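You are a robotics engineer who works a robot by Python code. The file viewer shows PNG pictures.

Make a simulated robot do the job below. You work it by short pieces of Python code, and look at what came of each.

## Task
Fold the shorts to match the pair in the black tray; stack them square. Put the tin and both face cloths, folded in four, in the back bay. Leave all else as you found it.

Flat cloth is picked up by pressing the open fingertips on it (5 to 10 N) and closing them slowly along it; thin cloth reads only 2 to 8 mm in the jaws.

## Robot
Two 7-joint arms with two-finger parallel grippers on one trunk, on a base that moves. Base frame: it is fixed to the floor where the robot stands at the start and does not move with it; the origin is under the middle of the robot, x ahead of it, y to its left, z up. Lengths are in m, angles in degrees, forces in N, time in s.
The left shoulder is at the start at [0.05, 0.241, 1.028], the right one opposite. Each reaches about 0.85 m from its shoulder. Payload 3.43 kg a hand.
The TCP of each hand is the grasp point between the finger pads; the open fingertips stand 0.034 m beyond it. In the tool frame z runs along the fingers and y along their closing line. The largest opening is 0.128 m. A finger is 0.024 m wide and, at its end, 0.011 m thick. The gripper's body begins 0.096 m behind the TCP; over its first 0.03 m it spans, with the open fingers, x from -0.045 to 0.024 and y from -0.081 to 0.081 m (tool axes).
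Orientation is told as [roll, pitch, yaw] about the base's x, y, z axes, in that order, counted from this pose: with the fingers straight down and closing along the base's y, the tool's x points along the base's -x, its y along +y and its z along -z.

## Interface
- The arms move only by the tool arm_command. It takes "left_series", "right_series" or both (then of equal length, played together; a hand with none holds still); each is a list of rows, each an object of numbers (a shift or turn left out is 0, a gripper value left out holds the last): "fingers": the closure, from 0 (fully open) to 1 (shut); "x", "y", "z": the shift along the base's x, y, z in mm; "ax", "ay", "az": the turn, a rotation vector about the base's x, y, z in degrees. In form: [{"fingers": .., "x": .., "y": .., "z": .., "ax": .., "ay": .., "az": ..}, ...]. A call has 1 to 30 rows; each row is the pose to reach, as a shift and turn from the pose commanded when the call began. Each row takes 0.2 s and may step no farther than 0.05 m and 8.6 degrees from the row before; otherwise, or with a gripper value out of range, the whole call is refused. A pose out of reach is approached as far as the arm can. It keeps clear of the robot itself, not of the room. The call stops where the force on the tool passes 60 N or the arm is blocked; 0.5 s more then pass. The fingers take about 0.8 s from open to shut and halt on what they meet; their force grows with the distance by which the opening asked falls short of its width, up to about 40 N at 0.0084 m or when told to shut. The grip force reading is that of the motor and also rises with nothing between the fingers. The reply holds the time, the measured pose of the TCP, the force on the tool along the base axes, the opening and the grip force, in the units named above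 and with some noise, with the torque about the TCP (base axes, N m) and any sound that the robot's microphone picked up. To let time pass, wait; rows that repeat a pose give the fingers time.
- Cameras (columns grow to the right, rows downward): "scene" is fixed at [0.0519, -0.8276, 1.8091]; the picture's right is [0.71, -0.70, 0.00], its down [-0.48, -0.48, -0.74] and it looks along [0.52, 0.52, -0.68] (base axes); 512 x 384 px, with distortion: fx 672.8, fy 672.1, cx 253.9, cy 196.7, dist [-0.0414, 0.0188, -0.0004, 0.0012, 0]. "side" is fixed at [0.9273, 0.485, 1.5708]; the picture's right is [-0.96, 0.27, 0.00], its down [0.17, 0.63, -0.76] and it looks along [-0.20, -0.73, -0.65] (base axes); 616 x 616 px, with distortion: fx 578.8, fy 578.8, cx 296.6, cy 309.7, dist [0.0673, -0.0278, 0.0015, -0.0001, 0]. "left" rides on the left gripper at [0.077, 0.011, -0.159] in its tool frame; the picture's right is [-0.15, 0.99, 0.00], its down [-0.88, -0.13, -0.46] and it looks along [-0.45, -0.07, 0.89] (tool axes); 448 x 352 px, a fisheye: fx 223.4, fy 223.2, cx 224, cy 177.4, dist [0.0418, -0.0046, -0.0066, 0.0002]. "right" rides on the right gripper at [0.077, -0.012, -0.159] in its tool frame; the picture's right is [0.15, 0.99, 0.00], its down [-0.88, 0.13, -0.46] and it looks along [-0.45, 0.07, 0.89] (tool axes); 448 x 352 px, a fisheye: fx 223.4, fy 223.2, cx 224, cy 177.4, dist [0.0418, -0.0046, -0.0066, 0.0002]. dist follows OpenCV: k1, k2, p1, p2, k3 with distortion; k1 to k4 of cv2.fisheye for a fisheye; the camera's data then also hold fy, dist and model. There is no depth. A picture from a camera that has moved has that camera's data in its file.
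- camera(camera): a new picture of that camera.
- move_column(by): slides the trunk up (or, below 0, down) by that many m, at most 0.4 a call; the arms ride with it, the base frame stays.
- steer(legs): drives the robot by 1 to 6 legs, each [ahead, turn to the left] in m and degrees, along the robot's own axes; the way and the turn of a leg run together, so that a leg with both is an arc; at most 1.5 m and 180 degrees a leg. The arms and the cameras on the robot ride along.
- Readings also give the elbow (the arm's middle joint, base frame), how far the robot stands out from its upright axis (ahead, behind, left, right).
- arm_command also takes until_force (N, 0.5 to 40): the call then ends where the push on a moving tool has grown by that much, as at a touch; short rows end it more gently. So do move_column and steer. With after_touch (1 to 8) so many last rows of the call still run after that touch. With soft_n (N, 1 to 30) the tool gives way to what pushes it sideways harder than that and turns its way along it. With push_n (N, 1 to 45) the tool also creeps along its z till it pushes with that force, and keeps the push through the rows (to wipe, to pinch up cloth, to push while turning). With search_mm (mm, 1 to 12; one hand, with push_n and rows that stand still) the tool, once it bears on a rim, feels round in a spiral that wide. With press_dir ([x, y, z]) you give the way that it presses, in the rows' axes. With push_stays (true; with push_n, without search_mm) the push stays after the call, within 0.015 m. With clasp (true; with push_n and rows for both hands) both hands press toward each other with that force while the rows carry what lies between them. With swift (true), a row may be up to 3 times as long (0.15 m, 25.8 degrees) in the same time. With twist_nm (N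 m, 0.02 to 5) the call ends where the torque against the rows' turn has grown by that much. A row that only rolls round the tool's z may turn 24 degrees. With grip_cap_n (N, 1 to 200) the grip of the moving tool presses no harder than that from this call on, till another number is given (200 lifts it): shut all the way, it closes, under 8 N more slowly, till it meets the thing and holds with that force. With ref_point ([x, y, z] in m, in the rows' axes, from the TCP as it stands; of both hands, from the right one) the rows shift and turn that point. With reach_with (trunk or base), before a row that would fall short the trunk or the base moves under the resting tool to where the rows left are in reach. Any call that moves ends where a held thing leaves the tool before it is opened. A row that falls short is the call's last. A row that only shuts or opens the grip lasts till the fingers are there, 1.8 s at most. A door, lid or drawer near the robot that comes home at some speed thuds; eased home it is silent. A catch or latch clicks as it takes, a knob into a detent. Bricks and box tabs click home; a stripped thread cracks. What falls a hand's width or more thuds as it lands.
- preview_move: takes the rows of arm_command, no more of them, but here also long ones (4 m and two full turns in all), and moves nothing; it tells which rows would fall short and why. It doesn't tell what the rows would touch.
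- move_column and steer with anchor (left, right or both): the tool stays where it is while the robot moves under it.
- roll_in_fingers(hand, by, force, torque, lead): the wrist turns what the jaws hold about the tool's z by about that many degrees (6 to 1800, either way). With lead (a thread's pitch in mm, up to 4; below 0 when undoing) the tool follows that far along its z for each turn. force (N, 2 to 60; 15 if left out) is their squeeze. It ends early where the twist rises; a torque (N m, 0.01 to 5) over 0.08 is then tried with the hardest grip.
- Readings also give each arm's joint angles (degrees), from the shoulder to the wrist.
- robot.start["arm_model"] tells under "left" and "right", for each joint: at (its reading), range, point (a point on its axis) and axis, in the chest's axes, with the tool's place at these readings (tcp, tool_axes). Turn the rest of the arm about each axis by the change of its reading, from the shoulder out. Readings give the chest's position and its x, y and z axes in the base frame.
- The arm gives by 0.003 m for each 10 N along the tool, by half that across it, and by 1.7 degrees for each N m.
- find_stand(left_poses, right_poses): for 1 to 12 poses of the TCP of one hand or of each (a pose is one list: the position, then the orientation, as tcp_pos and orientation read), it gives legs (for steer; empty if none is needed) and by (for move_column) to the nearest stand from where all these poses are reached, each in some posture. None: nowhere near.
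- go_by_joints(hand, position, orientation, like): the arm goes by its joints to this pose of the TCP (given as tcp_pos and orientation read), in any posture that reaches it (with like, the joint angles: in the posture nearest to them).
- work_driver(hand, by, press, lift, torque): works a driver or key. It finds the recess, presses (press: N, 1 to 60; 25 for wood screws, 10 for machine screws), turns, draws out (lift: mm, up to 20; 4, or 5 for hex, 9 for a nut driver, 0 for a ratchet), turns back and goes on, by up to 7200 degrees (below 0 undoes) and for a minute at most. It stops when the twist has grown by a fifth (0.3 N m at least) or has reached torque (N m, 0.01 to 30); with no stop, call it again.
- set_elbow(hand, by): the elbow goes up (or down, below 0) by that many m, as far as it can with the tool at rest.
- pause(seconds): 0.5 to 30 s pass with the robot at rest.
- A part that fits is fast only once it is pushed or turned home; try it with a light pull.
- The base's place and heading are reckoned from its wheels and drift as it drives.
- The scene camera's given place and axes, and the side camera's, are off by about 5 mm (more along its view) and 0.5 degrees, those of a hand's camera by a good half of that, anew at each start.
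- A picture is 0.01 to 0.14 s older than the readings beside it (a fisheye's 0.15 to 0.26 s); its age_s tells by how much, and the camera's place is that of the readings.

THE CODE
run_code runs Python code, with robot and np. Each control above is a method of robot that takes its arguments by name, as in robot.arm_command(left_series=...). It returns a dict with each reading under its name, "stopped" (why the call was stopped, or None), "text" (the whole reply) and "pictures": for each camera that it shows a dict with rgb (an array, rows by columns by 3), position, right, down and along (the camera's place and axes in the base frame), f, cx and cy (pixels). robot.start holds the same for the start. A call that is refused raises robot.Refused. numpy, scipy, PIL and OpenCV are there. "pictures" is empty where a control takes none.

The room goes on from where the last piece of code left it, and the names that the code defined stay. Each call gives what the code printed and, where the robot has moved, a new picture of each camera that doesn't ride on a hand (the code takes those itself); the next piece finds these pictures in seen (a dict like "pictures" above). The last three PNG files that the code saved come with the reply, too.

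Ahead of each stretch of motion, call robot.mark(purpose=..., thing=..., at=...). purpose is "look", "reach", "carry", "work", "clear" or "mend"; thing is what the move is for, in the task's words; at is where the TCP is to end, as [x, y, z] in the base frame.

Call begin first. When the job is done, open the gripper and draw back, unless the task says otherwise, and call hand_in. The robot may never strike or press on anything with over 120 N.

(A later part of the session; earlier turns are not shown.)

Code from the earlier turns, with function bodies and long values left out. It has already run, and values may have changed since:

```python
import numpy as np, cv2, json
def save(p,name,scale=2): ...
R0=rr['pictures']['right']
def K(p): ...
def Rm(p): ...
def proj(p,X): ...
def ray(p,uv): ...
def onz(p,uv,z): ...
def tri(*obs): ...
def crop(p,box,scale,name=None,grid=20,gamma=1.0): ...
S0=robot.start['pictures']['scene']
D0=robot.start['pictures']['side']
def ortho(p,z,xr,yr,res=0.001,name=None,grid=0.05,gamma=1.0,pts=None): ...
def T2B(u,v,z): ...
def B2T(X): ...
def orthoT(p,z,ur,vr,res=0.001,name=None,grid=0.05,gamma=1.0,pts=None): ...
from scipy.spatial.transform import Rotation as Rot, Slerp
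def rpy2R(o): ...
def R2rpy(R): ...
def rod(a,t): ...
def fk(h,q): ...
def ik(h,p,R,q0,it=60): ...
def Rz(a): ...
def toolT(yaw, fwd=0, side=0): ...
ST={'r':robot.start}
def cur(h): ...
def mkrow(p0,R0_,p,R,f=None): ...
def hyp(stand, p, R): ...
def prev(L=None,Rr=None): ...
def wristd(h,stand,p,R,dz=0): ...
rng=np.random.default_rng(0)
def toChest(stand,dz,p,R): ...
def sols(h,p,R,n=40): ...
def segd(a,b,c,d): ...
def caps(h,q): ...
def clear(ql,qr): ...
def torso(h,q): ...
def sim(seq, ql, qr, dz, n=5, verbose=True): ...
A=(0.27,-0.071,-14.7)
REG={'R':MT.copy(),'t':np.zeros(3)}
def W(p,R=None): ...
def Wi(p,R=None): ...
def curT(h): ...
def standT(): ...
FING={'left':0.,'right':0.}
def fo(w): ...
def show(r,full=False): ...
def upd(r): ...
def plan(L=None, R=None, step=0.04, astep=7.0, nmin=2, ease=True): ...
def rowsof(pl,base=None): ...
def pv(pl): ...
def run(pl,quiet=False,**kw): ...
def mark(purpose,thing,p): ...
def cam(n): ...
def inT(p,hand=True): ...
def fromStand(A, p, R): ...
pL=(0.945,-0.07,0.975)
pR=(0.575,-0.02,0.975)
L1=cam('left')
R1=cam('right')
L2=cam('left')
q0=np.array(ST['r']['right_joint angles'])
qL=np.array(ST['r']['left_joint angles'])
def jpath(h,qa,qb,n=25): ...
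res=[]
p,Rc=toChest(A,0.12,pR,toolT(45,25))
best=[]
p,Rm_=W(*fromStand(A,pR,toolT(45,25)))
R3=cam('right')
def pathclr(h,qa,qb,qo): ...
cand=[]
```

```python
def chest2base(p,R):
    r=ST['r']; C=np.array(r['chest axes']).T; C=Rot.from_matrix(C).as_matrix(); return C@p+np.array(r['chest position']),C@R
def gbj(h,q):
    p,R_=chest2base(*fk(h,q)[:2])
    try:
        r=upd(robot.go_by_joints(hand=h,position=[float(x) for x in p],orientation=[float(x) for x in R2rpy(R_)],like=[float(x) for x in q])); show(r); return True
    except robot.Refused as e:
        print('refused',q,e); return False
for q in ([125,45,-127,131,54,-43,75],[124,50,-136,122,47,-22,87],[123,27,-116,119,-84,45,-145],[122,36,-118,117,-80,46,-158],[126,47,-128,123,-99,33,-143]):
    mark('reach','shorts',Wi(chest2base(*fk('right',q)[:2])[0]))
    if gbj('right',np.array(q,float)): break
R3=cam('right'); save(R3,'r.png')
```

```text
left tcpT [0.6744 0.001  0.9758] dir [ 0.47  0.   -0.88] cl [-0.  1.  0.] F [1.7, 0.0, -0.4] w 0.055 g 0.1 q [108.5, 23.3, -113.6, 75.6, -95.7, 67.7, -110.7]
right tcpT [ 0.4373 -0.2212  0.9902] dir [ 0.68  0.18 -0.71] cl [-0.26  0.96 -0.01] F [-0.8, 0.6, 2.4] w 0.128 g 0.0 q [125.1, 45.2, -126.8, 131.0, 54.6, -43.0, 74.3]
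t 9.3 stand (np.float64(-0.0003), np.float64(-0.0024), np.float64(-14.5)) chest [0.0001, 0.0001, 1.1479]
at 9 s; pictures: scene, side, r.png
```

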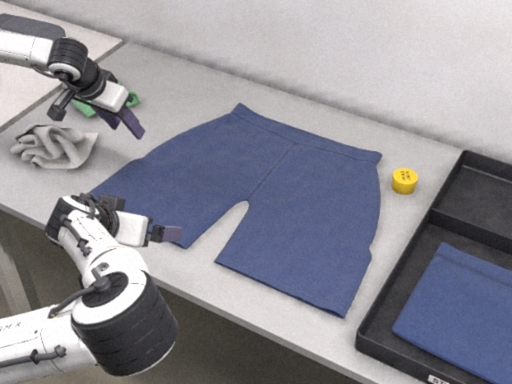

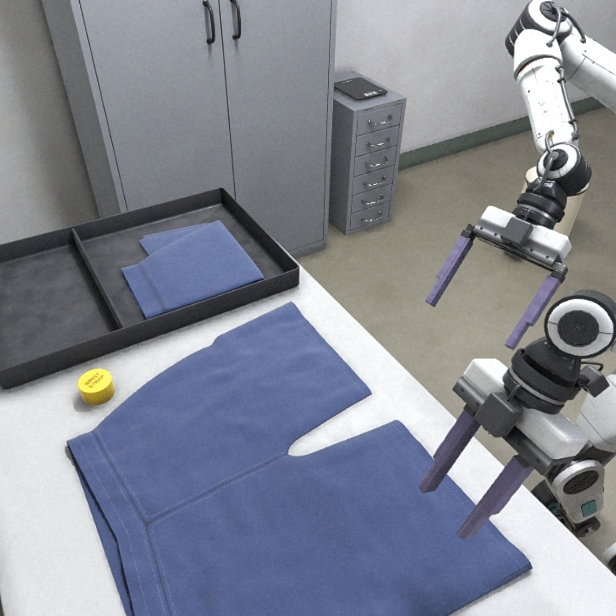

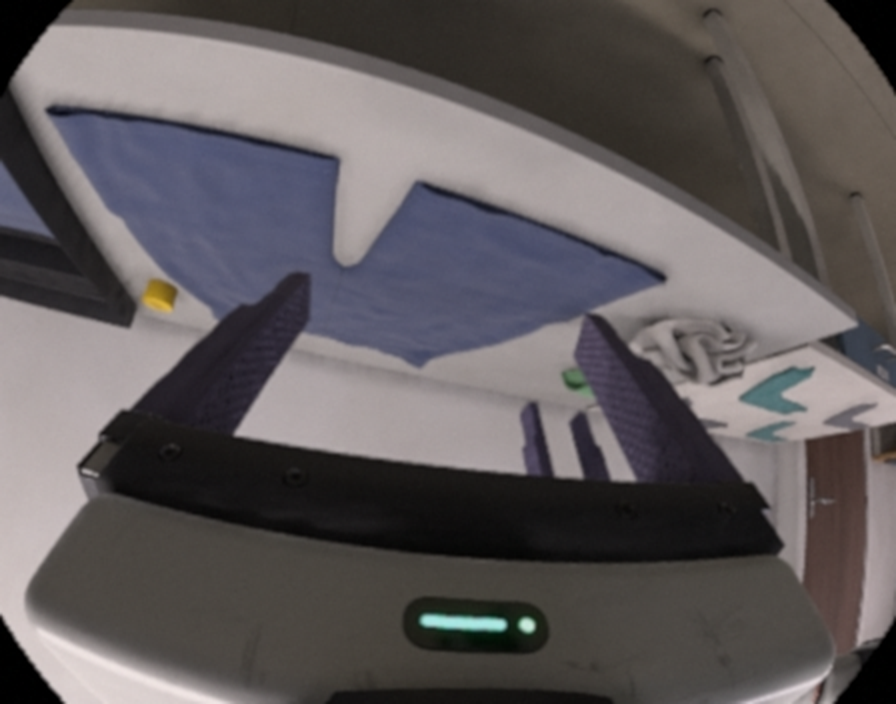

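```python
mark('reach','shorts',pL)
r=upd(robot.steer(legs=[[0.278,0]])); show(r,True)
L3=cam('left'); R4=cam('right'); save(L3,'l.png'); save(R4,'r.png')
```

```text
left tcpT [ 0.947  -0.0723  0.9758] dir [ 0.47  0.   -0.88] cl [0. 1. 0.] F [0.9, 0.0, -1.0] w 0.055 g 0.0 q [108.5, 23.2, -113.6, 75.6, -95.7, 67.7, -110.7]
right tcpT [ 0.7096 -0.2937  0.9906] dir [ 0.68  0.18 -0.71] cl [-0.26  0.96 -0.01] F [0.3, 0.7, 1.0] w 0.128 g 0.2 q [125.1, 45.2, -126.8, 130.9, 54.7, -43.0, 74.2]
t 11.5 stand (np.float64(0.2715), np.float64(-0.0703), np.float64(-15.0)) chest [0.2819, 0.0, 1.148]
  | time_s: 11.5
  | left_tcp_pos: [0.9343, 0.1704, 0.9758]
  | left_orientation: [0.2, -27.8, 14.6]
  | left_wrist_force: [0.9, 0.0, -1.0]
  | left_ft_torque: [-0.01, 0.11, -0.1]
  | left_width: 0.055
  | left_finger_force: 0.0
  | left_joint angles: [108.5, 23.2, -113.6, 75.6, -95.7, 67.7, -110.7]
  | left_elbow: [0.612, 0.346, 1.233]
  | right_tcp_pos: [0.7609, -0.104, 0.9906]
  | right_orientation: [-0.5, -45.0, 30.3]
  | right_wrist_force: [0.3, 0.7, 1.0]
  | right_ft_torque: [0.02, -0.01, 0.24]
  | right_width: 0.128
  | right_finger_force: 0.2
  | right_joint angles: [125.1, 45.2, -126.8, 130.9, 54.7, -43.0, 74.2]
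  | right_elbow: [0.526, -0.45, 1.27]
  | trunk travel left (down, up): [-0.319, 0.082]
  | robot x, y, heading: [0.2805, 0.0009, -0.3]
  | stands out: [0.69, 0.28, 0.42, 0.52]
  | chest position: [0.2819, 0.0, 1.148]
  | chest axes: [[1.0, -0.0024, -0.0004], [0.0024, 1.0, 0.0], [0.0004, 0.0, 1.0]]
at 12 s; pictures: scene, side, l.png, r.png
```

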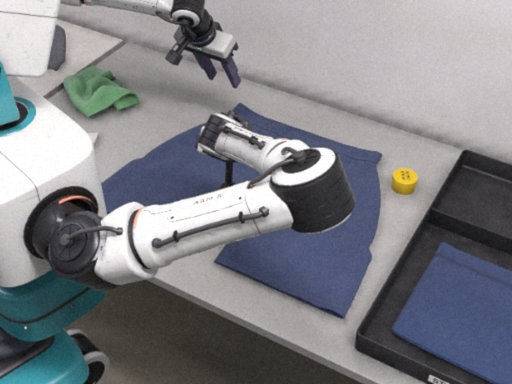

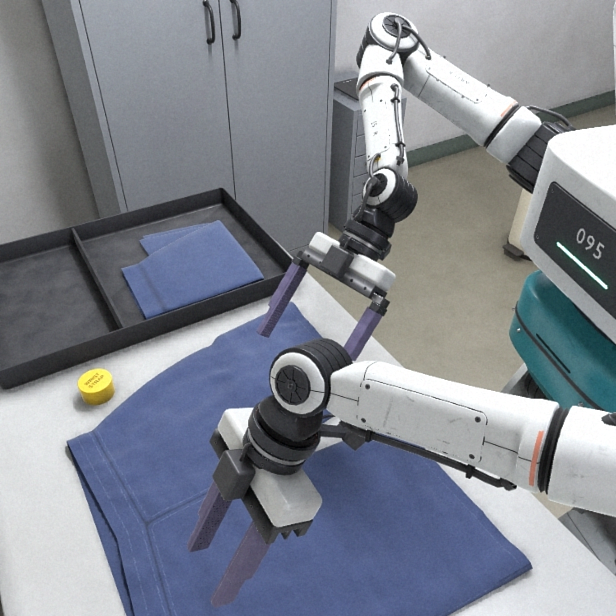

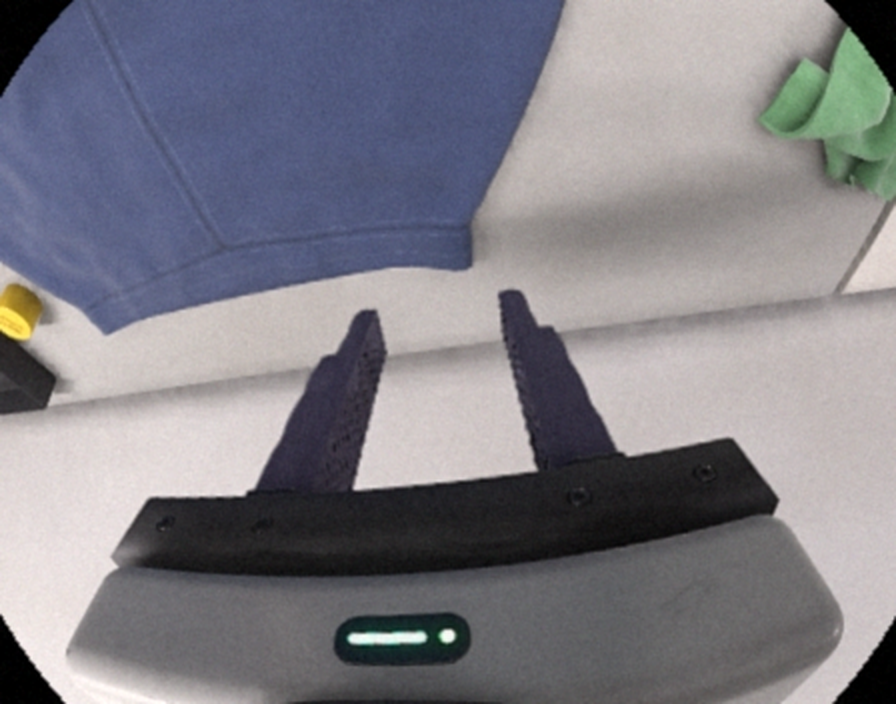

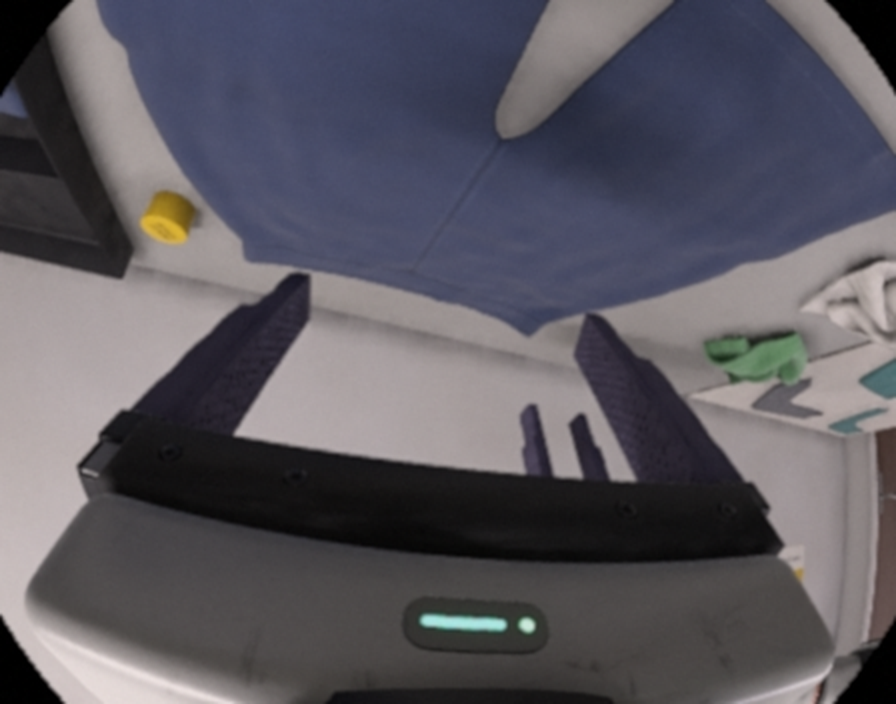

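```python
print(standT(), FING)
S1=seen['scene']; D1=seen['side']
a=ortho(inT(L3),0.807,(0.75,1.2),(-0.6,0.45),0.0008,'a.png',gamma=.85)
crop(D1,(440,100,616,560),2.6,'b.png')
crop(S1,(0,60,200,384),3.6,'c.png')
print(tri((inT(L3),(235.5,133.5)),(inT(S0,False),(240,102.5)),(inT(R4),(264,167))))
print(tri((inT(L3),(110,123.5)),(inT(S0,False),(295.5,143.5)),(inT(D0,False),(146,523))))
print(tri((inT(L2),(93,147)),(inT(R4),(252,69)),(inT(R3),(174,133)),(inT(L1),(198,230))))
```

```text
(np.float64(0.2715), np.float64(-0.0703), np.float64(-15.0)) {'left': np.float64(0.5703125), 'right': 0.0}
(array([ 1.05691025, -0.05535718,  0.81886235]), [0.0011, 0.0041, 0.0032])
(array([ 0.99038928, -0.24655889,  0.81114605]), [0.0039, 0.0024, 0.0052])
(array([ 0.76806853, -0.24815539,  0.79838231]), [0.0053, 0.0012, 0.0035, 0.0057])
at 12 s; pictures: a.png, b.png, c.png
```

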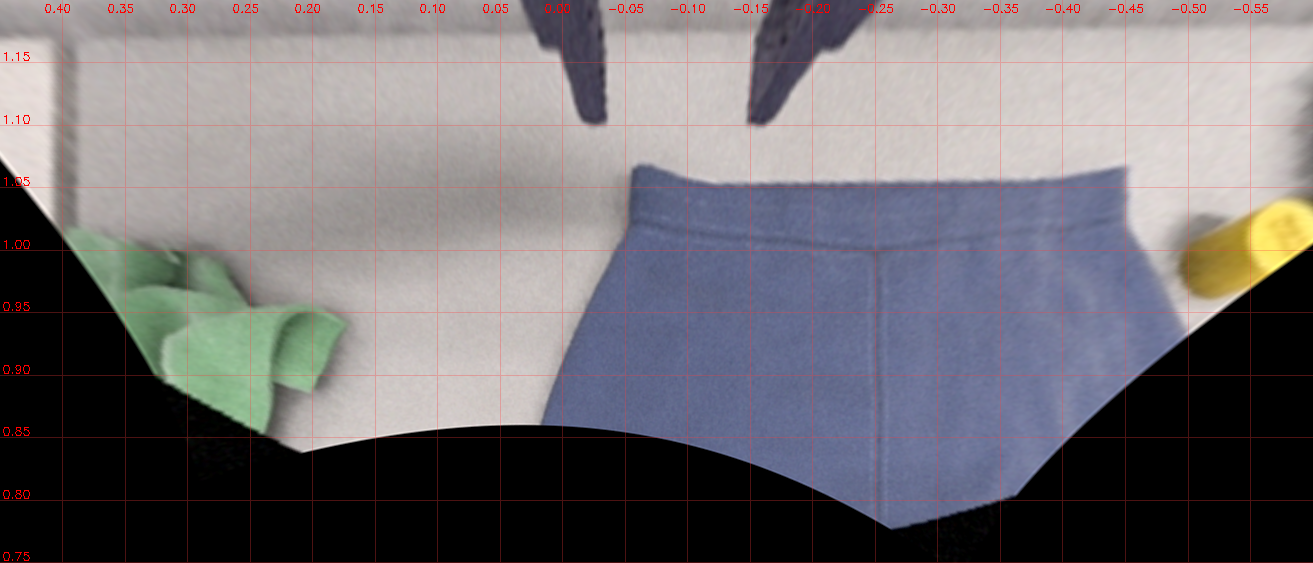

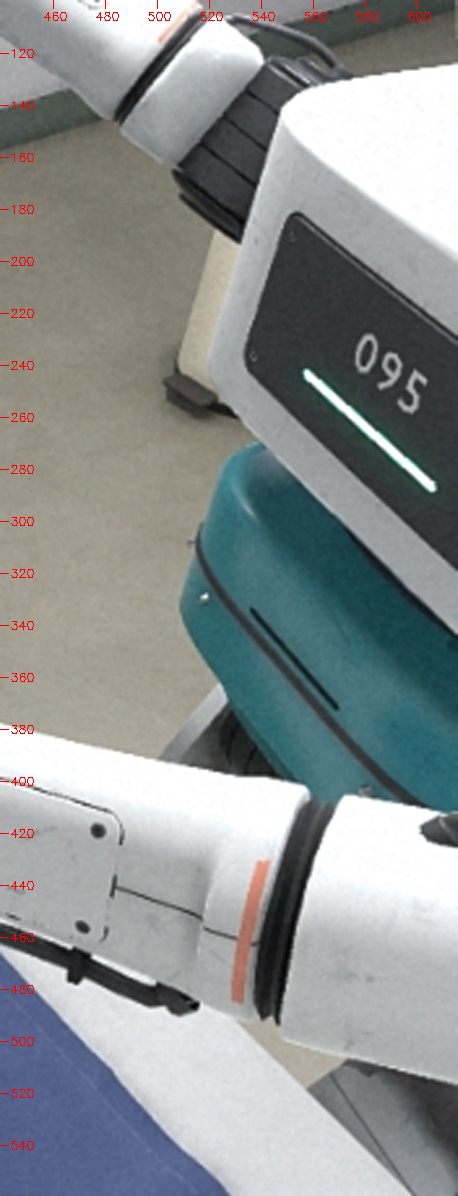

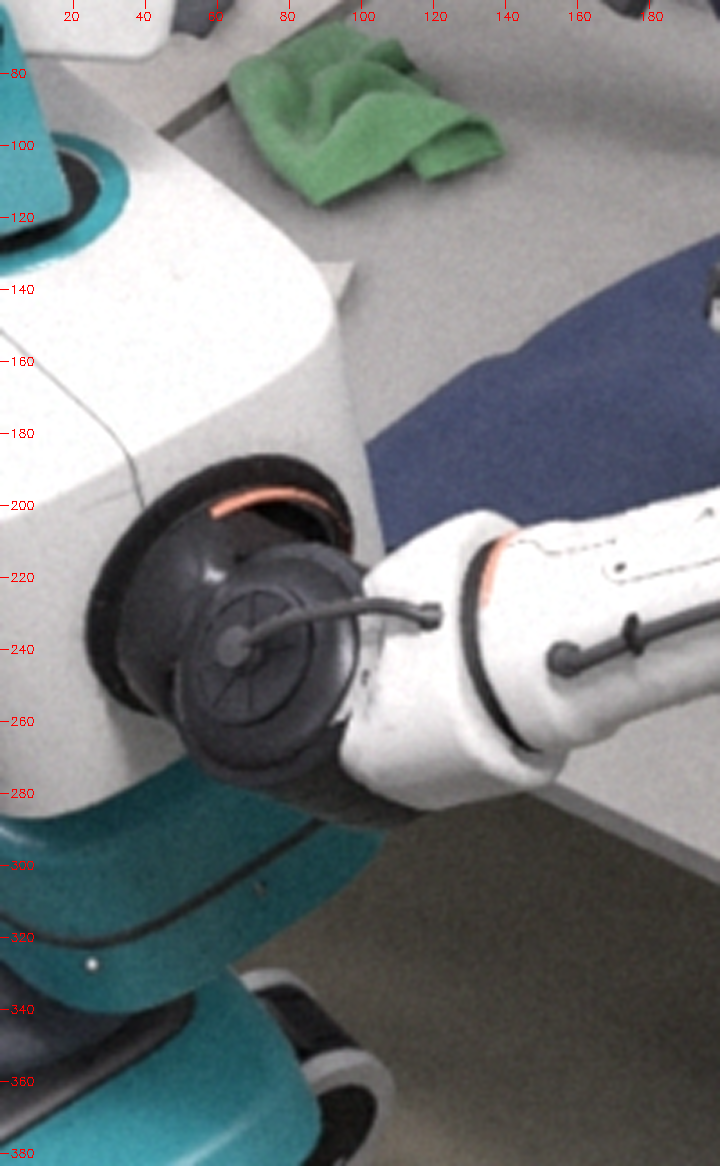

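```python
def inChest(p,r):
    C=Rot.from_matrix(np.array(r['chest axes']).T).as_matrix(); q=dict(p); q['position']=C.T@(np.asarray(p['position'])-np.array(r['chest position']))
    for k in('right','down','along'): q[k]=C.T@np.asarray(p[k])
    return q
a=inChest(R0,robot.start); b=inChest(D1,ST['r']); c=inChest(S1,ST['r'])
print('front screw R',tri((a,(323,38)),(b,(518,329))))
print('front screw L',tri((a,(393,67)),(b,(580,403))))
print('side screw',tri((a,(297,17)),(b,(513,308))), tri((a,(297,17)),(c,(72,306))))
print('panel corner',tri((a,(370,23)),(b,(534,239))))
print('side screw2',[ (c['position']+ray(c,(25,327))*(y-c['position'][1])/ray(c,(25,327))[1]).round(3) for y in (-.14,-.16,-.18)])
pR=(0.585,-0.01,0.94)
pl=plan(R=[((0.63,-0.13,0.975),toolT(35,32),fo(0.08)),(pR,toolT(45,22),fo(0.055))]); print(pv(pl))
```

```text
front screw R (array([ 0.13239595, -0.07821551, -0.20195699]), [0.0046, 0.0046])
front screw L (array([ 0.13318677,  0.07670568, -0.20300327]), [0.0051, 0.0051])
side screw (array([ 0.11029962, -0.12744469, -0.20380493]), [0.004, 0.004]) (array([ 0.07441507, -0.09095304, -0.28582215]), [0.0204, 0.0204])
panel corner (array([ 0.13918972, -0.0956574 , -0.04296537]), [0.0033, 0.0033])
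side screw2 [array([-0.043, -0.14 , -0.179]), array([-0.049, -0.16 , -0.155]), array([-0.054, -0.18 , -0.13 ])]
every row is in reach
at 12 s; pictures: scene, side
```

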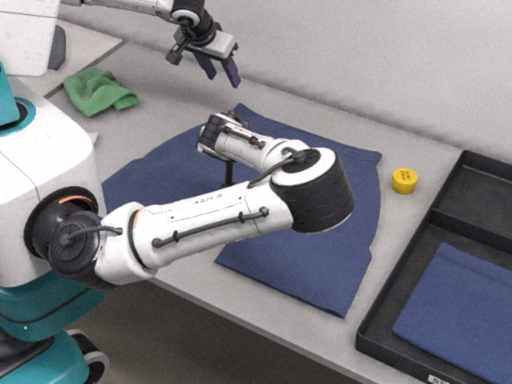

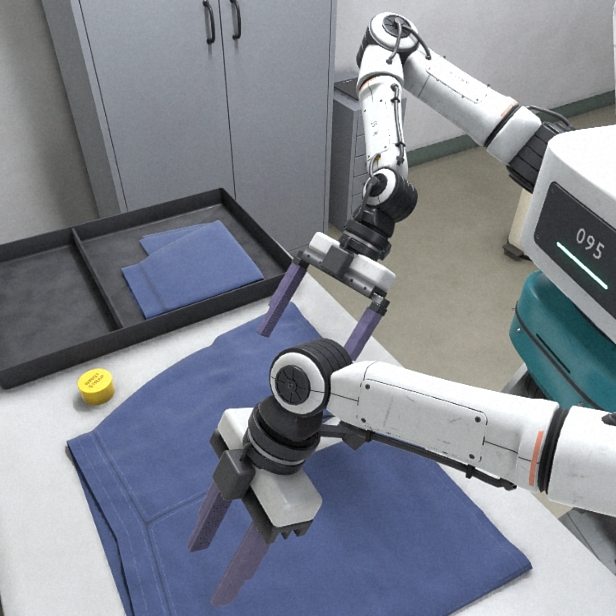

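```python
mark('reach','shorts',(0.605,0.025,0.835))
r=run(pl)
R5=cam('right'); save(R5,'r.png')
ortho(inT(R5),0.807,(0.48,0.85),(-0.3,0.35),0.0006,'a.png',gamma=.85)
crop(R1,(220,0,400,100),6,'b.png',gamma=.8)
```

```text
left tcpT [ 0.9474 -0.0723  0.9761] dir [ 0.47  0.   -0.88] cl [0. 1. 0.] F [0.8, -0.1, -1.0] w 0.055 g 0.1 q [108.6, 23.2, -113.6, 75.6, -95.7, 67.8, -110.7]
right tcpT [ 0.5845 -0.0095  0.9403] dir [ 0.27  0.26 -0.93] cl [-0.71  0.71 -0.  ] F [0.2, -0.4, 1.9] w 0.055 g 0.2 q [121.9, -6.1, -107.6, 115.4, 90.2, -47.7, 64.0]
t 13.9 stand (np.float64(0.272), np.float64(-0.0704), np.float64(-15.0)) chest [0.2821, 0.0001, 1.1473]
  | right joints allow a turn about the tool's z of: [110.0, -230.0]
at 14 s; pictures: scene, side, r.png, a.png, b.png
```

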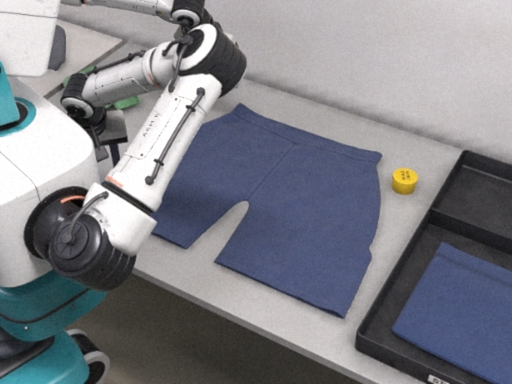

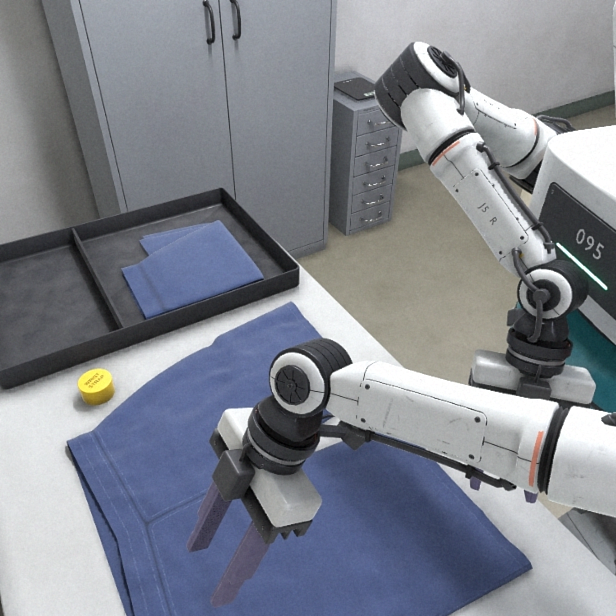

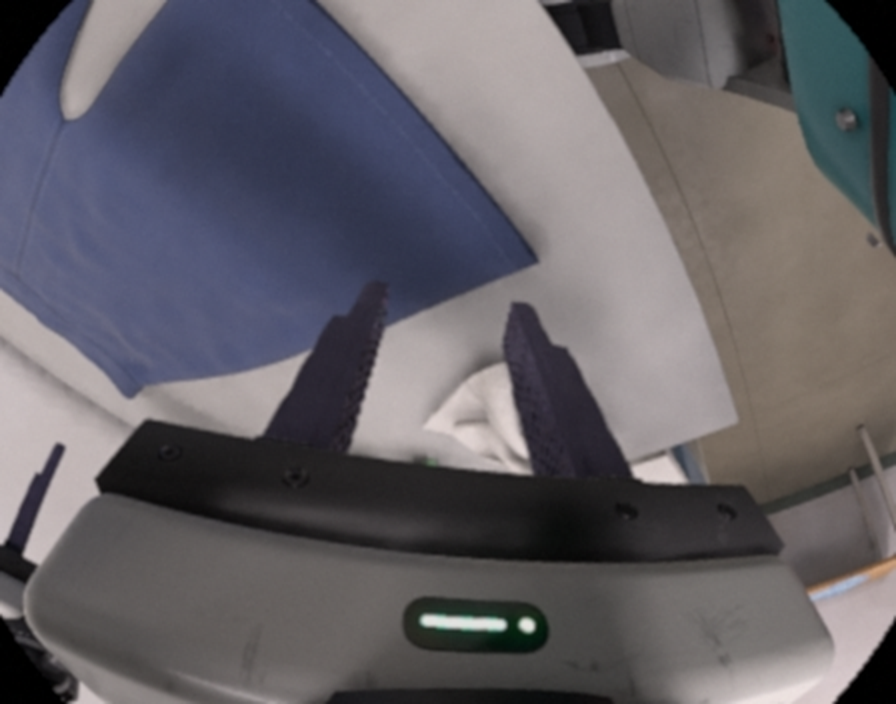

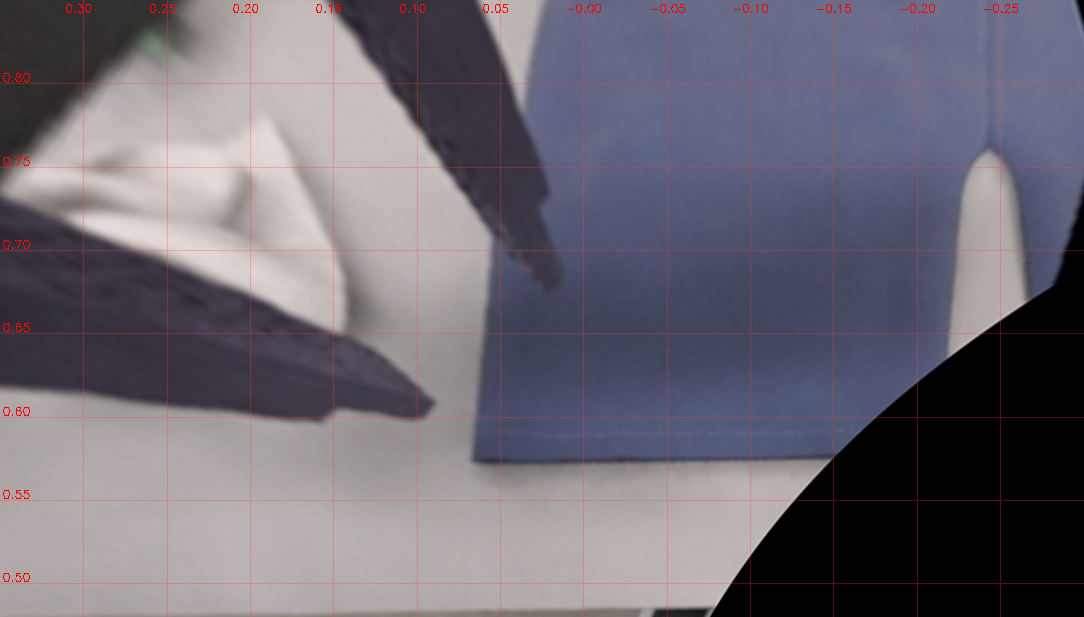

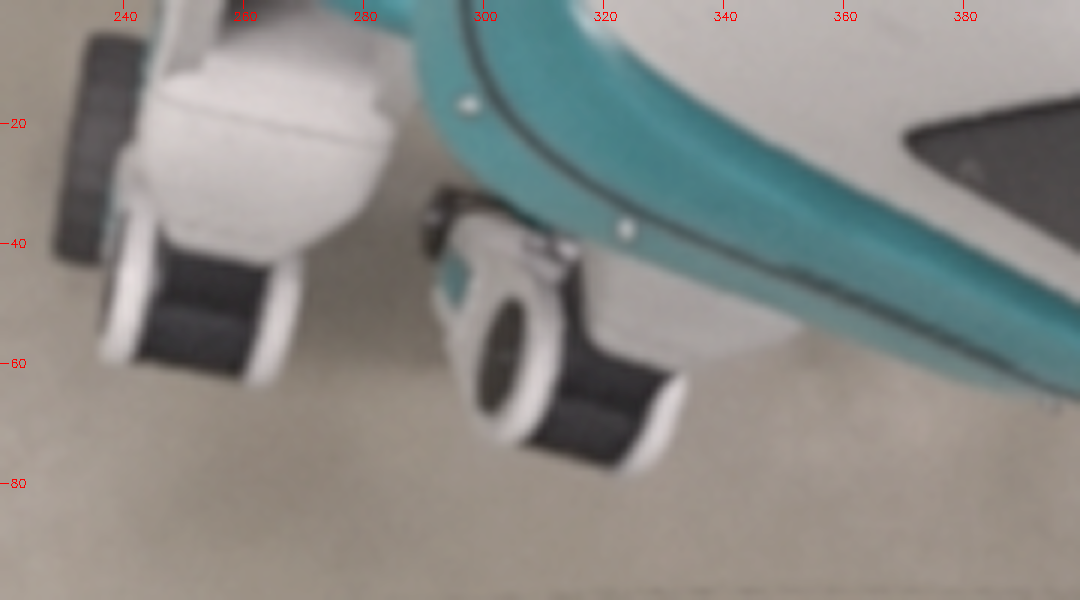

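```python
c5=inChest(R5,ST['r'])
for uv in ((290,30),(320,33),(340,40),(355,43),(380,50),(397,55)):
    d=ray(c5,uv); o=c5['position']; print(uv,[(o+d*(z-1.148-o[2])/d[2]).round(3)[:2] for z in (0.80,0.77,0.6)])
def tip2tcp(t,R): return np.asarray(t,float)-0.034*R[:,2]
RR=toolT(45,22); RL=toolT(0,28)
tR=tip2tcp((0.614,0.037,0.821),RR); tL=tip2tcp((1.016,-0.099,0.824),RL)
pl=plan(L=[(tL+[-0.008,0,0.03],RL),(tL,RL)],R=[(tR+[-0.003,-0.003,0.03],RR),(tR,RR)],step=0.03); t=pv(pl); print(t)
if t.startswith('every'):
    mark('reach','shorts',tR); r=run(pl)
    Lp=cam('left'); Rp=cam('right'); save(Lp,'l.png'); save(Rp,'r.png')
```

```text
(290, 30) [array([0.195, 0.087]), array([0.191, 0.095]), array([0.168, 0.139])]
(320, 33) [array([0.162, 0.099]), array([0.154, 0.108]), array([0.11 , 0.159])]
(340, 40) [array([0.14 , 0.112]), array([0.129, 0.123]), array([0.071, 0.183])]
(355, 43) [array([0.121, 0.119]), array([0.109, 0.131]), array([0.038, 0.195])]
(380, 50) [array([0.087, 0.134]), array([0.071, 0.147]), array([-0.022,  0.221])]
(397, 55) [array([0.061, 0.144]), array([0.042, 0.158]), array([-0.068,  0.239])]
every row is in reach
left tcpT [ 0.9994 -0.0989  0.8535] dir [ 0.47  0.   -0.88] cl [0. 1. 0.] F [1.3, -1.0, -0.8] w 0.055 g 0.2 q [91.3, 11.0, -114.8, 49.5, -98.0, 56.7, -118.5]
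right tcpT [0.6052 0.0273 0.8522] dir [ 0.27  0.26 -0.93] cl [-0.71  0.71 -0.  ] F [-0.6, -1.8, 1.9] w 0.055 g 0.0 q [105.4, -15.0, -113.9, 104.0, 75.5, -49.0, 67.5]
t 15.6 stand (np.float64(0.272), np.float64(-0.0704), np.float64(-15.0)) chest [0.282, 0.0, 1.1484]
  | left joints allow a turn about the tool's z of: [50.0, -290.0]
  | right joints allow a turn about the tool's z of: [150.0, -40.0]
at 16 s; pictures: scene, side, l.png, r.png
```

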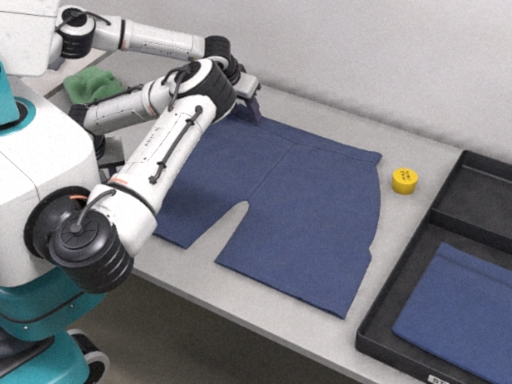

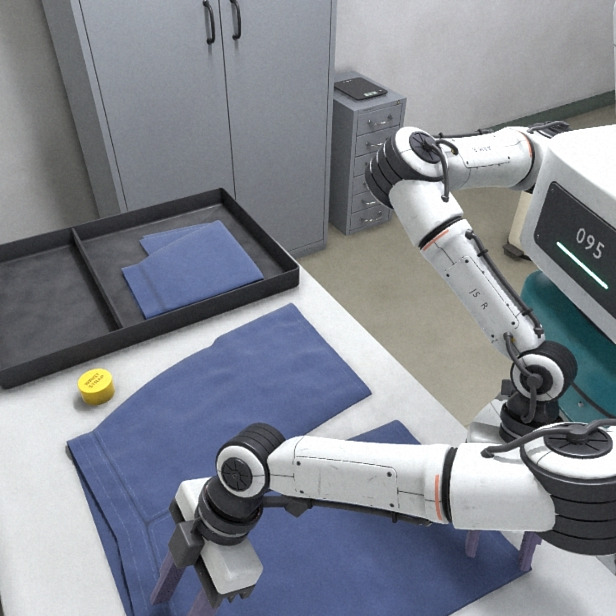

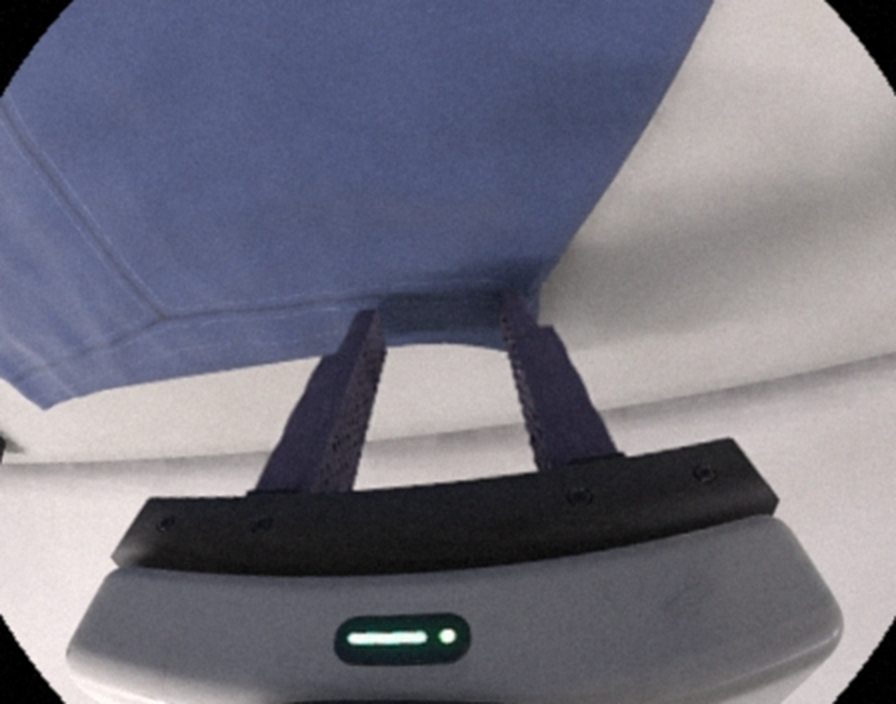

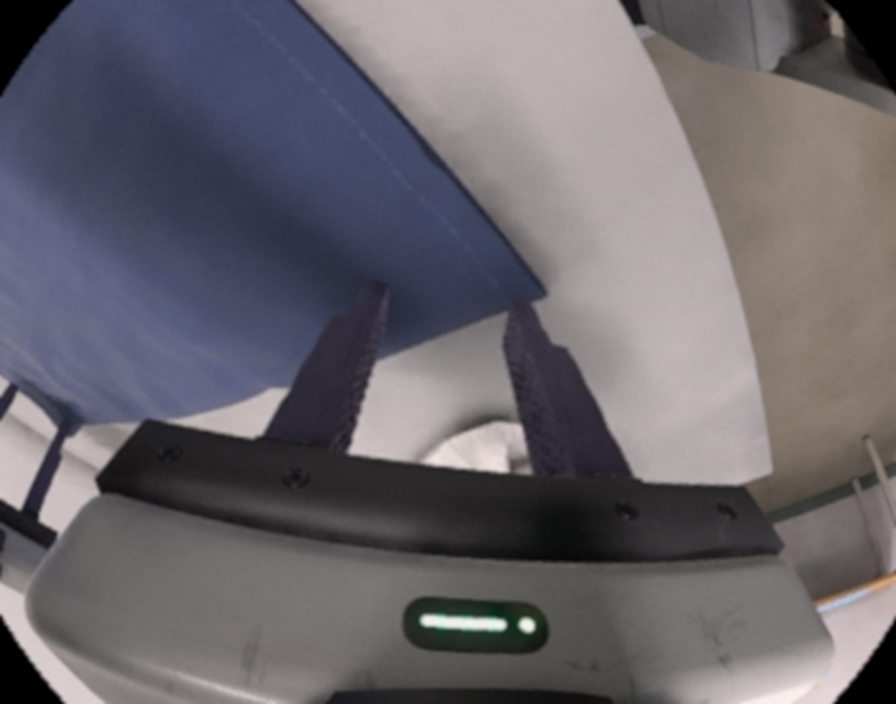

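```python
def pinch(spec,force=7,nstill=7,nclose=9):
    # spec: hand -> shift (table frame, m) of the TCP while the fingers close
    kw={}
    for h,sh in spec.items():
        s=REG['R']@np.asarray(sh,float)*1000; f0=float(FING[h])
        rows=[dict(fingers=f0) for _ in range(nstill)]
        for i in range(1,nclose+1):
            t=i/nclose; rows.append(dict(fingers=min(1.,f0+(1-f0)*t),x=float(s[0]*t),y=float(s[1]*t)))
        rows+=[dict(rows[-1]) for _ in range(2)]
        kw[h+'_series']=rows
    r=upd(robot.arm_command(**kw,push_n=force,press_dir=[0,0,-1]))
    for h in spec: FING[h]=1.
    show(r); return r
mark('reach','shorts',tR+[0,0,-0.014])
r=pinch({'right':(0.011,-0.011,0)})
Rp=cam('right'); save(Rp,'r.png'); crop(Rp,(130,70,330,230),5,'a.png',gamma=.7)
```

```text
left tcpT [ 0.9996 -0.099   0.8543] dir [ 0.47  0.   -0.88] cl [0. 1. 0.] F [1.4, -0.9, -0.7] w 0.055 g 0.2 q [91.4, 11.1, -114.8, 49.6, -98.1, 56.7, -118.4]
right tcpT [0.6167 0.0169 0.8381] dir [ 0.26  0.27 -0.93] cl [-0.71  0.71  0.01] F [-0.2, -0.8, 6.1] w 0.0 g 21.9 q [103.4, -13.3, -116.1, 103.1, 73.8, -46.9, 65.9]
t 19.6 stand (np.float64(0.272), np.float64(-0.0704), np.float64(-15.0)) chest [0.2818, -0.0002, 1.1484]
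  | right joints allow a turn about the tool's z of: [150.0, -50.0]
at 20 s; pictures: scene, side, r.png, a.png
```

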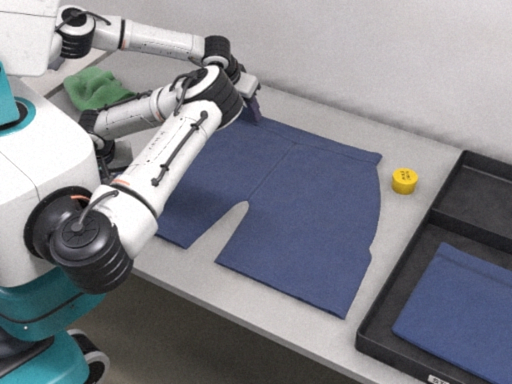

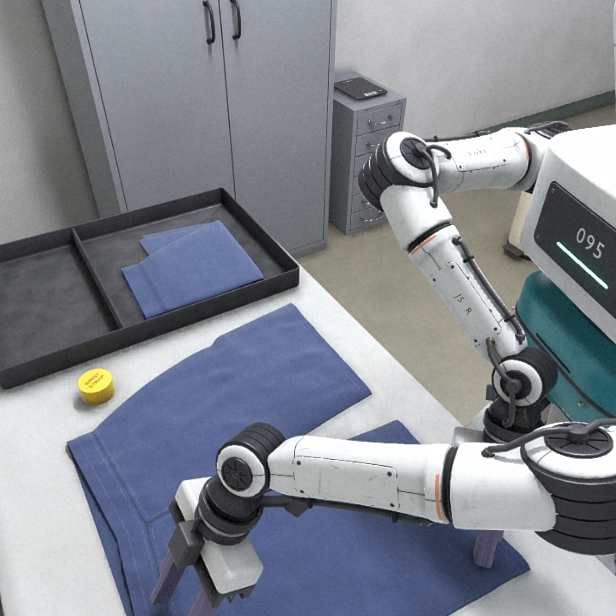

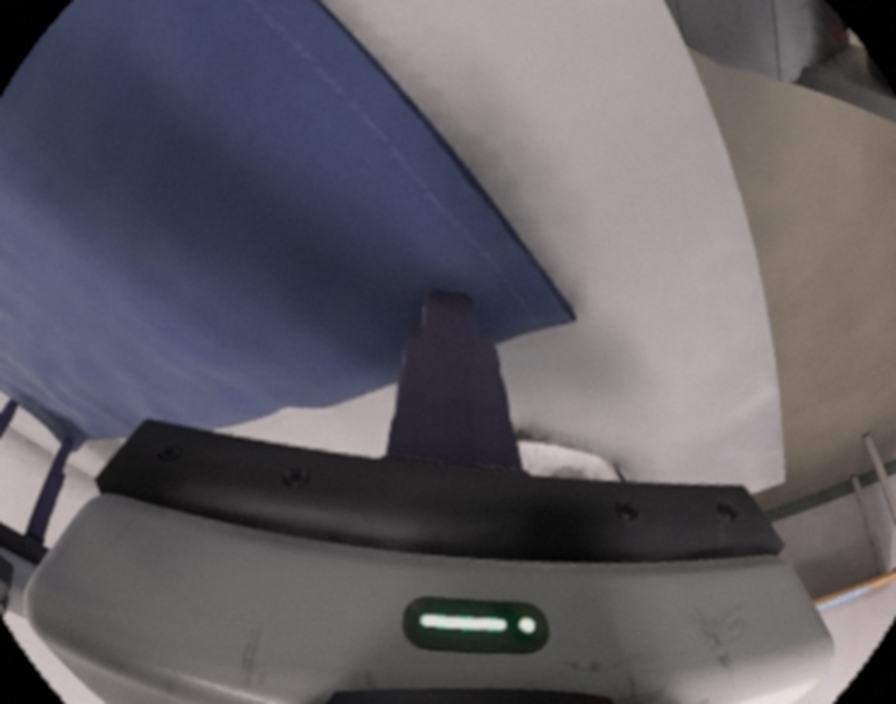

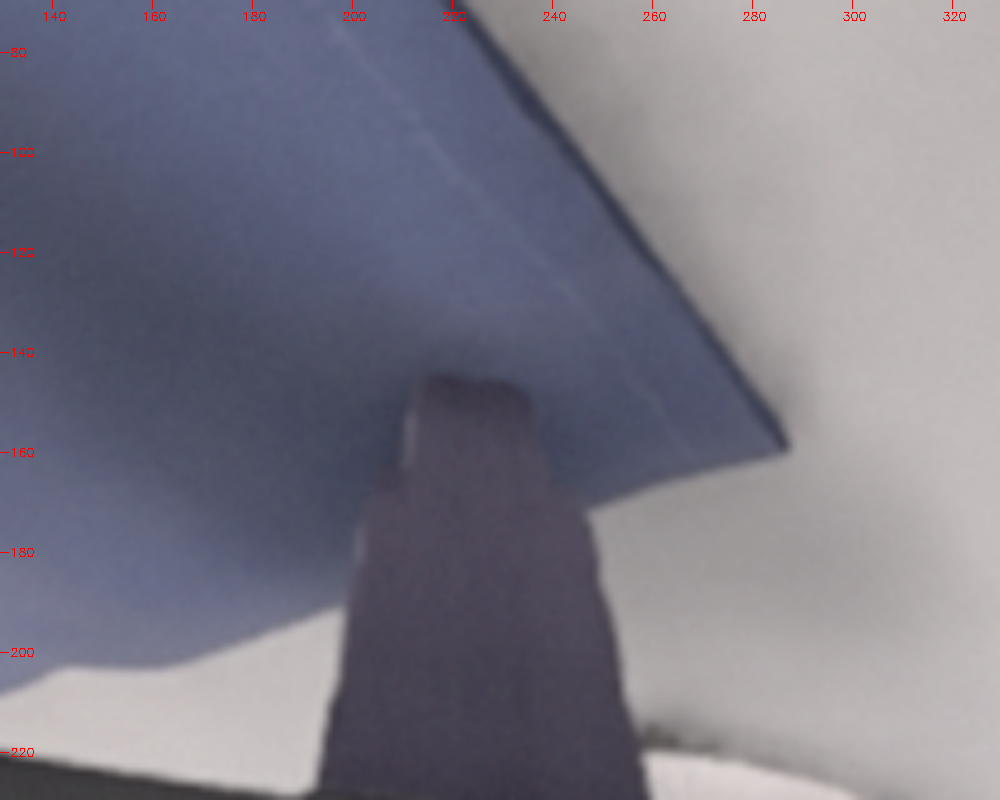

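```python
tL=tip2tcp((1.016,-0.109,0.820),RL)
mark('reach','shorts',tL+[0,0,-0.012])
run(plan(L=[(tL,RL,fo(0.075))],nmin=2),quiet=True)
def press_close(spec,w1,force,nstill=6,nclose=8,nhold=0,**kw2):
    kw={}
    for h,sh in spec.items():
        s=REG['R']@np.asarray(sh,float)*1000; f0=float(FING[h]); f1=fo(w1)
        rows=[dict(fingers=f0) for _ in range(nstill)]
        for i in range(1,nclose+1):
            t=i/nclose; rows.append(dict(fingers=min(1.,f0+(f1-f0)*t),x=float(s[0]*t),y=float(s[1]*t)))
        rows+=[dict(rows[-1]) for _ in range(nhold)]
        kw[h+'_series']=rows
    r=upd(robot.arm_command(**kw,push_n=force,press_dir=[0,0,-1],**kw2))
    for h in spec: FING[h]=fo(w1)
    show(r); return r
r=press_close({'left':(0,0,0)},0.045,9,nstill=8,nclose=8)
Lp=cam('left'); save(Lp,'l.png'); crop(Lp,(130,70,330,230),5,'a.png',gamma=.7)
```

```text
left tcpT [ 1.0003 -0.1095  0.8377] dir [ 0.48 -0.01 -0.88] cl [ 0.01  1.   -0.  ] F [0.2, -0.6, 9.5] w 0.0454 g 1.5 q [89.0, 8.8, -115.1, 46.5, -99.2, 54.7, -118.0]
right tcpT [0.6164 0.0168 0.8382] dir [ 0.27  0.27 -0.92] cl [-0.71  0.71  0.  ] F [0.7, 0.0, 4.8] w 0.0 g 22.5 q [103.3, -13.3, -116.2, 103.1, 73.7, -46.9, 66.0]
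t 25.6 stand (np.float64(0.272), np.float64(-0.0704), np.float64(-15.0)) chest [0.2809, -0.0003, 1.1484]
  | left joints allow a turn about the tool's z of: [50.0, -290.0]
at 26 s; pictures: scene, side, l.png, a.png
```

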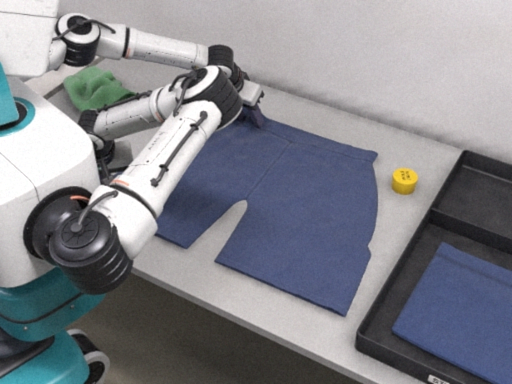

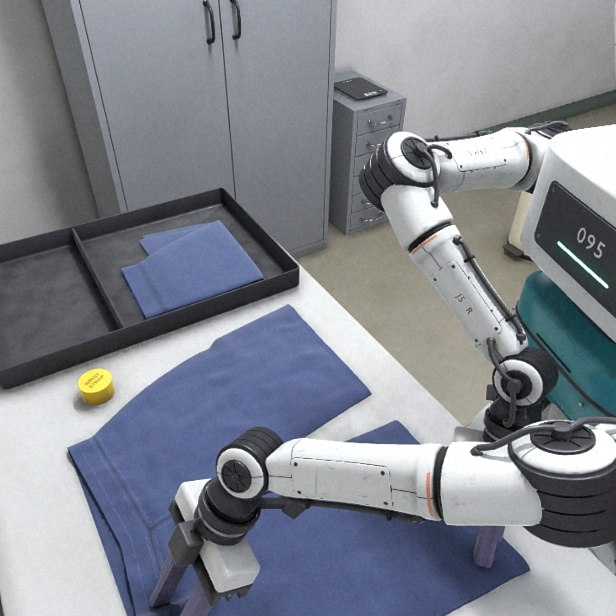

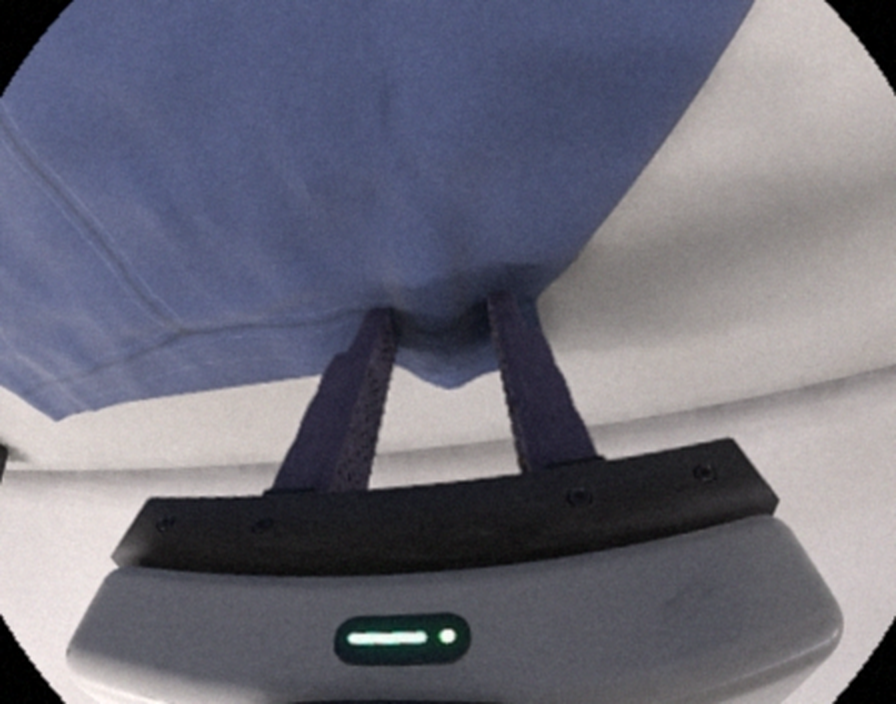

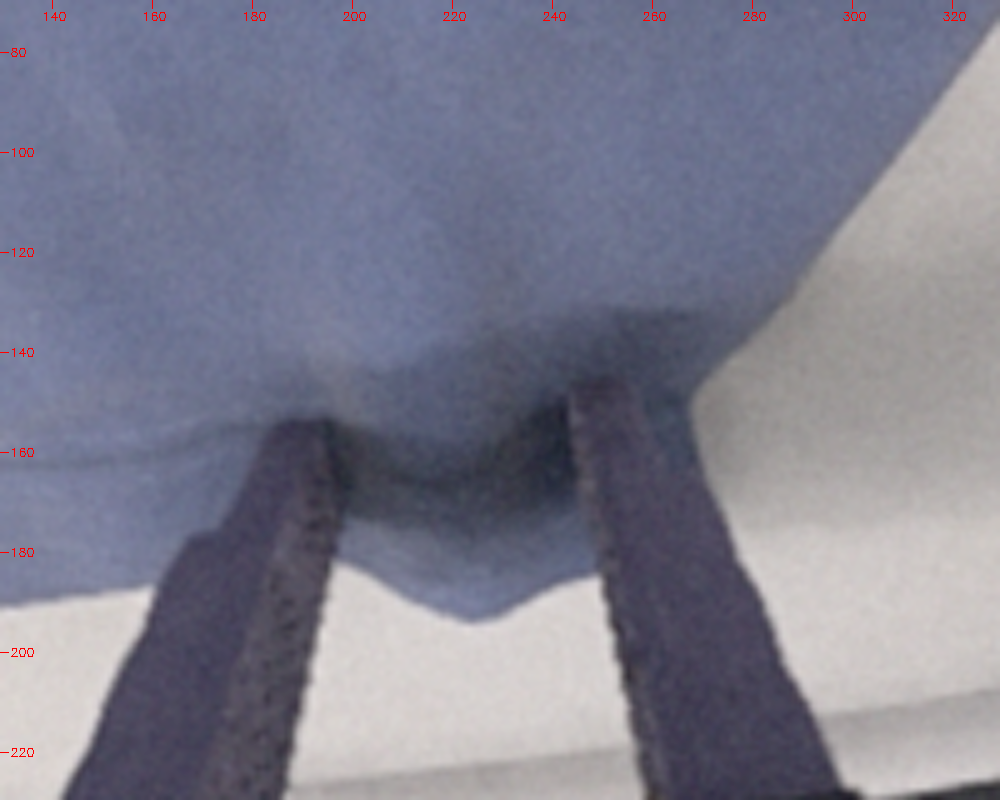

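```python
r=press_close({'left':(0,-0.018,0)},0.0,9,nstill=1,nclose=9,nhold=2)
Lp=cam('left'); crop(Lp,(130,70,330,230),5,'a.png',gamma=.7)
RR=toolT(45,20)
tR=tip2tcp((0.622,0.027,0.816),RR)
mark('mend','shorts',tR+[0,0,-0.01])
p0=curT('right')[0]
run(plan(R=[(p0+[0,0,0.012],None,1.0),(tR+[0,0,0.003],RR,fo(0.075)),(tR+[0,0,0.002],RR,fo(0.075))],nmin=5))
r=press_close({'right':(0.004,-0.004,0)},0.045,11,nstill=7,nclose=8)
Rp=cam('right'); crop(Rp,(130,70,330,230),5,'b.png',gamma=.7)
```

```text
left tcpT [ 1.0007 -0.1254  0.838 ] dir [ 0.48  0.   -0.88] cl [-0.  1.  0.] F [-1.2, 3.3, 9.0] w 0.0064 g 11.1 q [87.9, 5.0, -114.5, 41.4, -98.4, 55.6, -119.2]
right tcpT [0.6166 0.0169 0.8381] dir [ 0.27  0.27 -0.92] cl [-0.71  0.71  0.  ] F [1.0, -0.4, 5.1] w 0.0 g 21.5 q [103.4, -13.3, -116.2, 103.1, 73.7, -46.9, 66.0]
t 28.3 stand (np.float64(0.272), np.float64(-0.0704), np.float64(-15.0)) chest [0.2807, -0.0001, 1.1484]
  | left joints allow a turn about the tool's z of: [50.0, -290.0]
left tcpT [ 1.0009 -0.1257  0.838 ] dir [ 0.48 -0.   -0.88] cl [-0.  1. -0.] F [-1.2, 2.7, 9.2] w 0.0064 g 10.4 q [87.9, 5.0, -114.4, 41.4, -98.4, 55.6, -119.2]
right tcpT [0.6133 0.0183 0.849 ] dir [ 0.24  0.24 -0.94] cl [-0.71  0.71 -0.  ] F [-0.9, 0.1, 1.4] w 0.0752 g 0.2 q [104.5, -14.0, -114.1, 101.8, 79.5, -49.5, 62.1]
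t 29.6 stand (np.float64(0.272), np.float64(-0.0704), np.float64(-15.0)) chest [0.2809, -0.0, 1.1484]
  | right joints allow a turn about the tool's z of: [150.0, -80.0]
left tcpT [ 1.0008 -0.1257  0.838 ] dir [ 0.48 -0.   -0.88] cl [-0.  1. -0.] F [-0.2, 2.5, 8.3] w 0.0064 g 11.5 q [87.9, 5.0, -114.4, 41.3, -98.4, 55.5, -119.2]
right tcpT [0.6163 0.0162 0.8382] dir [ 0.23  0.25 -0.94] cl [-0.71  0.7   0.01] F [-2.2, 0.0, 11.0] w 0.0451 g 0.4 q [102.8, -13.6, -115.3, 101.1, 78.4, -48.4, 61.3]
t 33.2 stand (np.float64(0.272), np.float64(-0.0704), np.float64(-15.0)) chest [0.2805, -0.0002, 1.1484]
  | right joints allow a turn about the tool's z of: [150.0, -70.0]
at 33 s; pictures: scene, side, a.png, b.png
```

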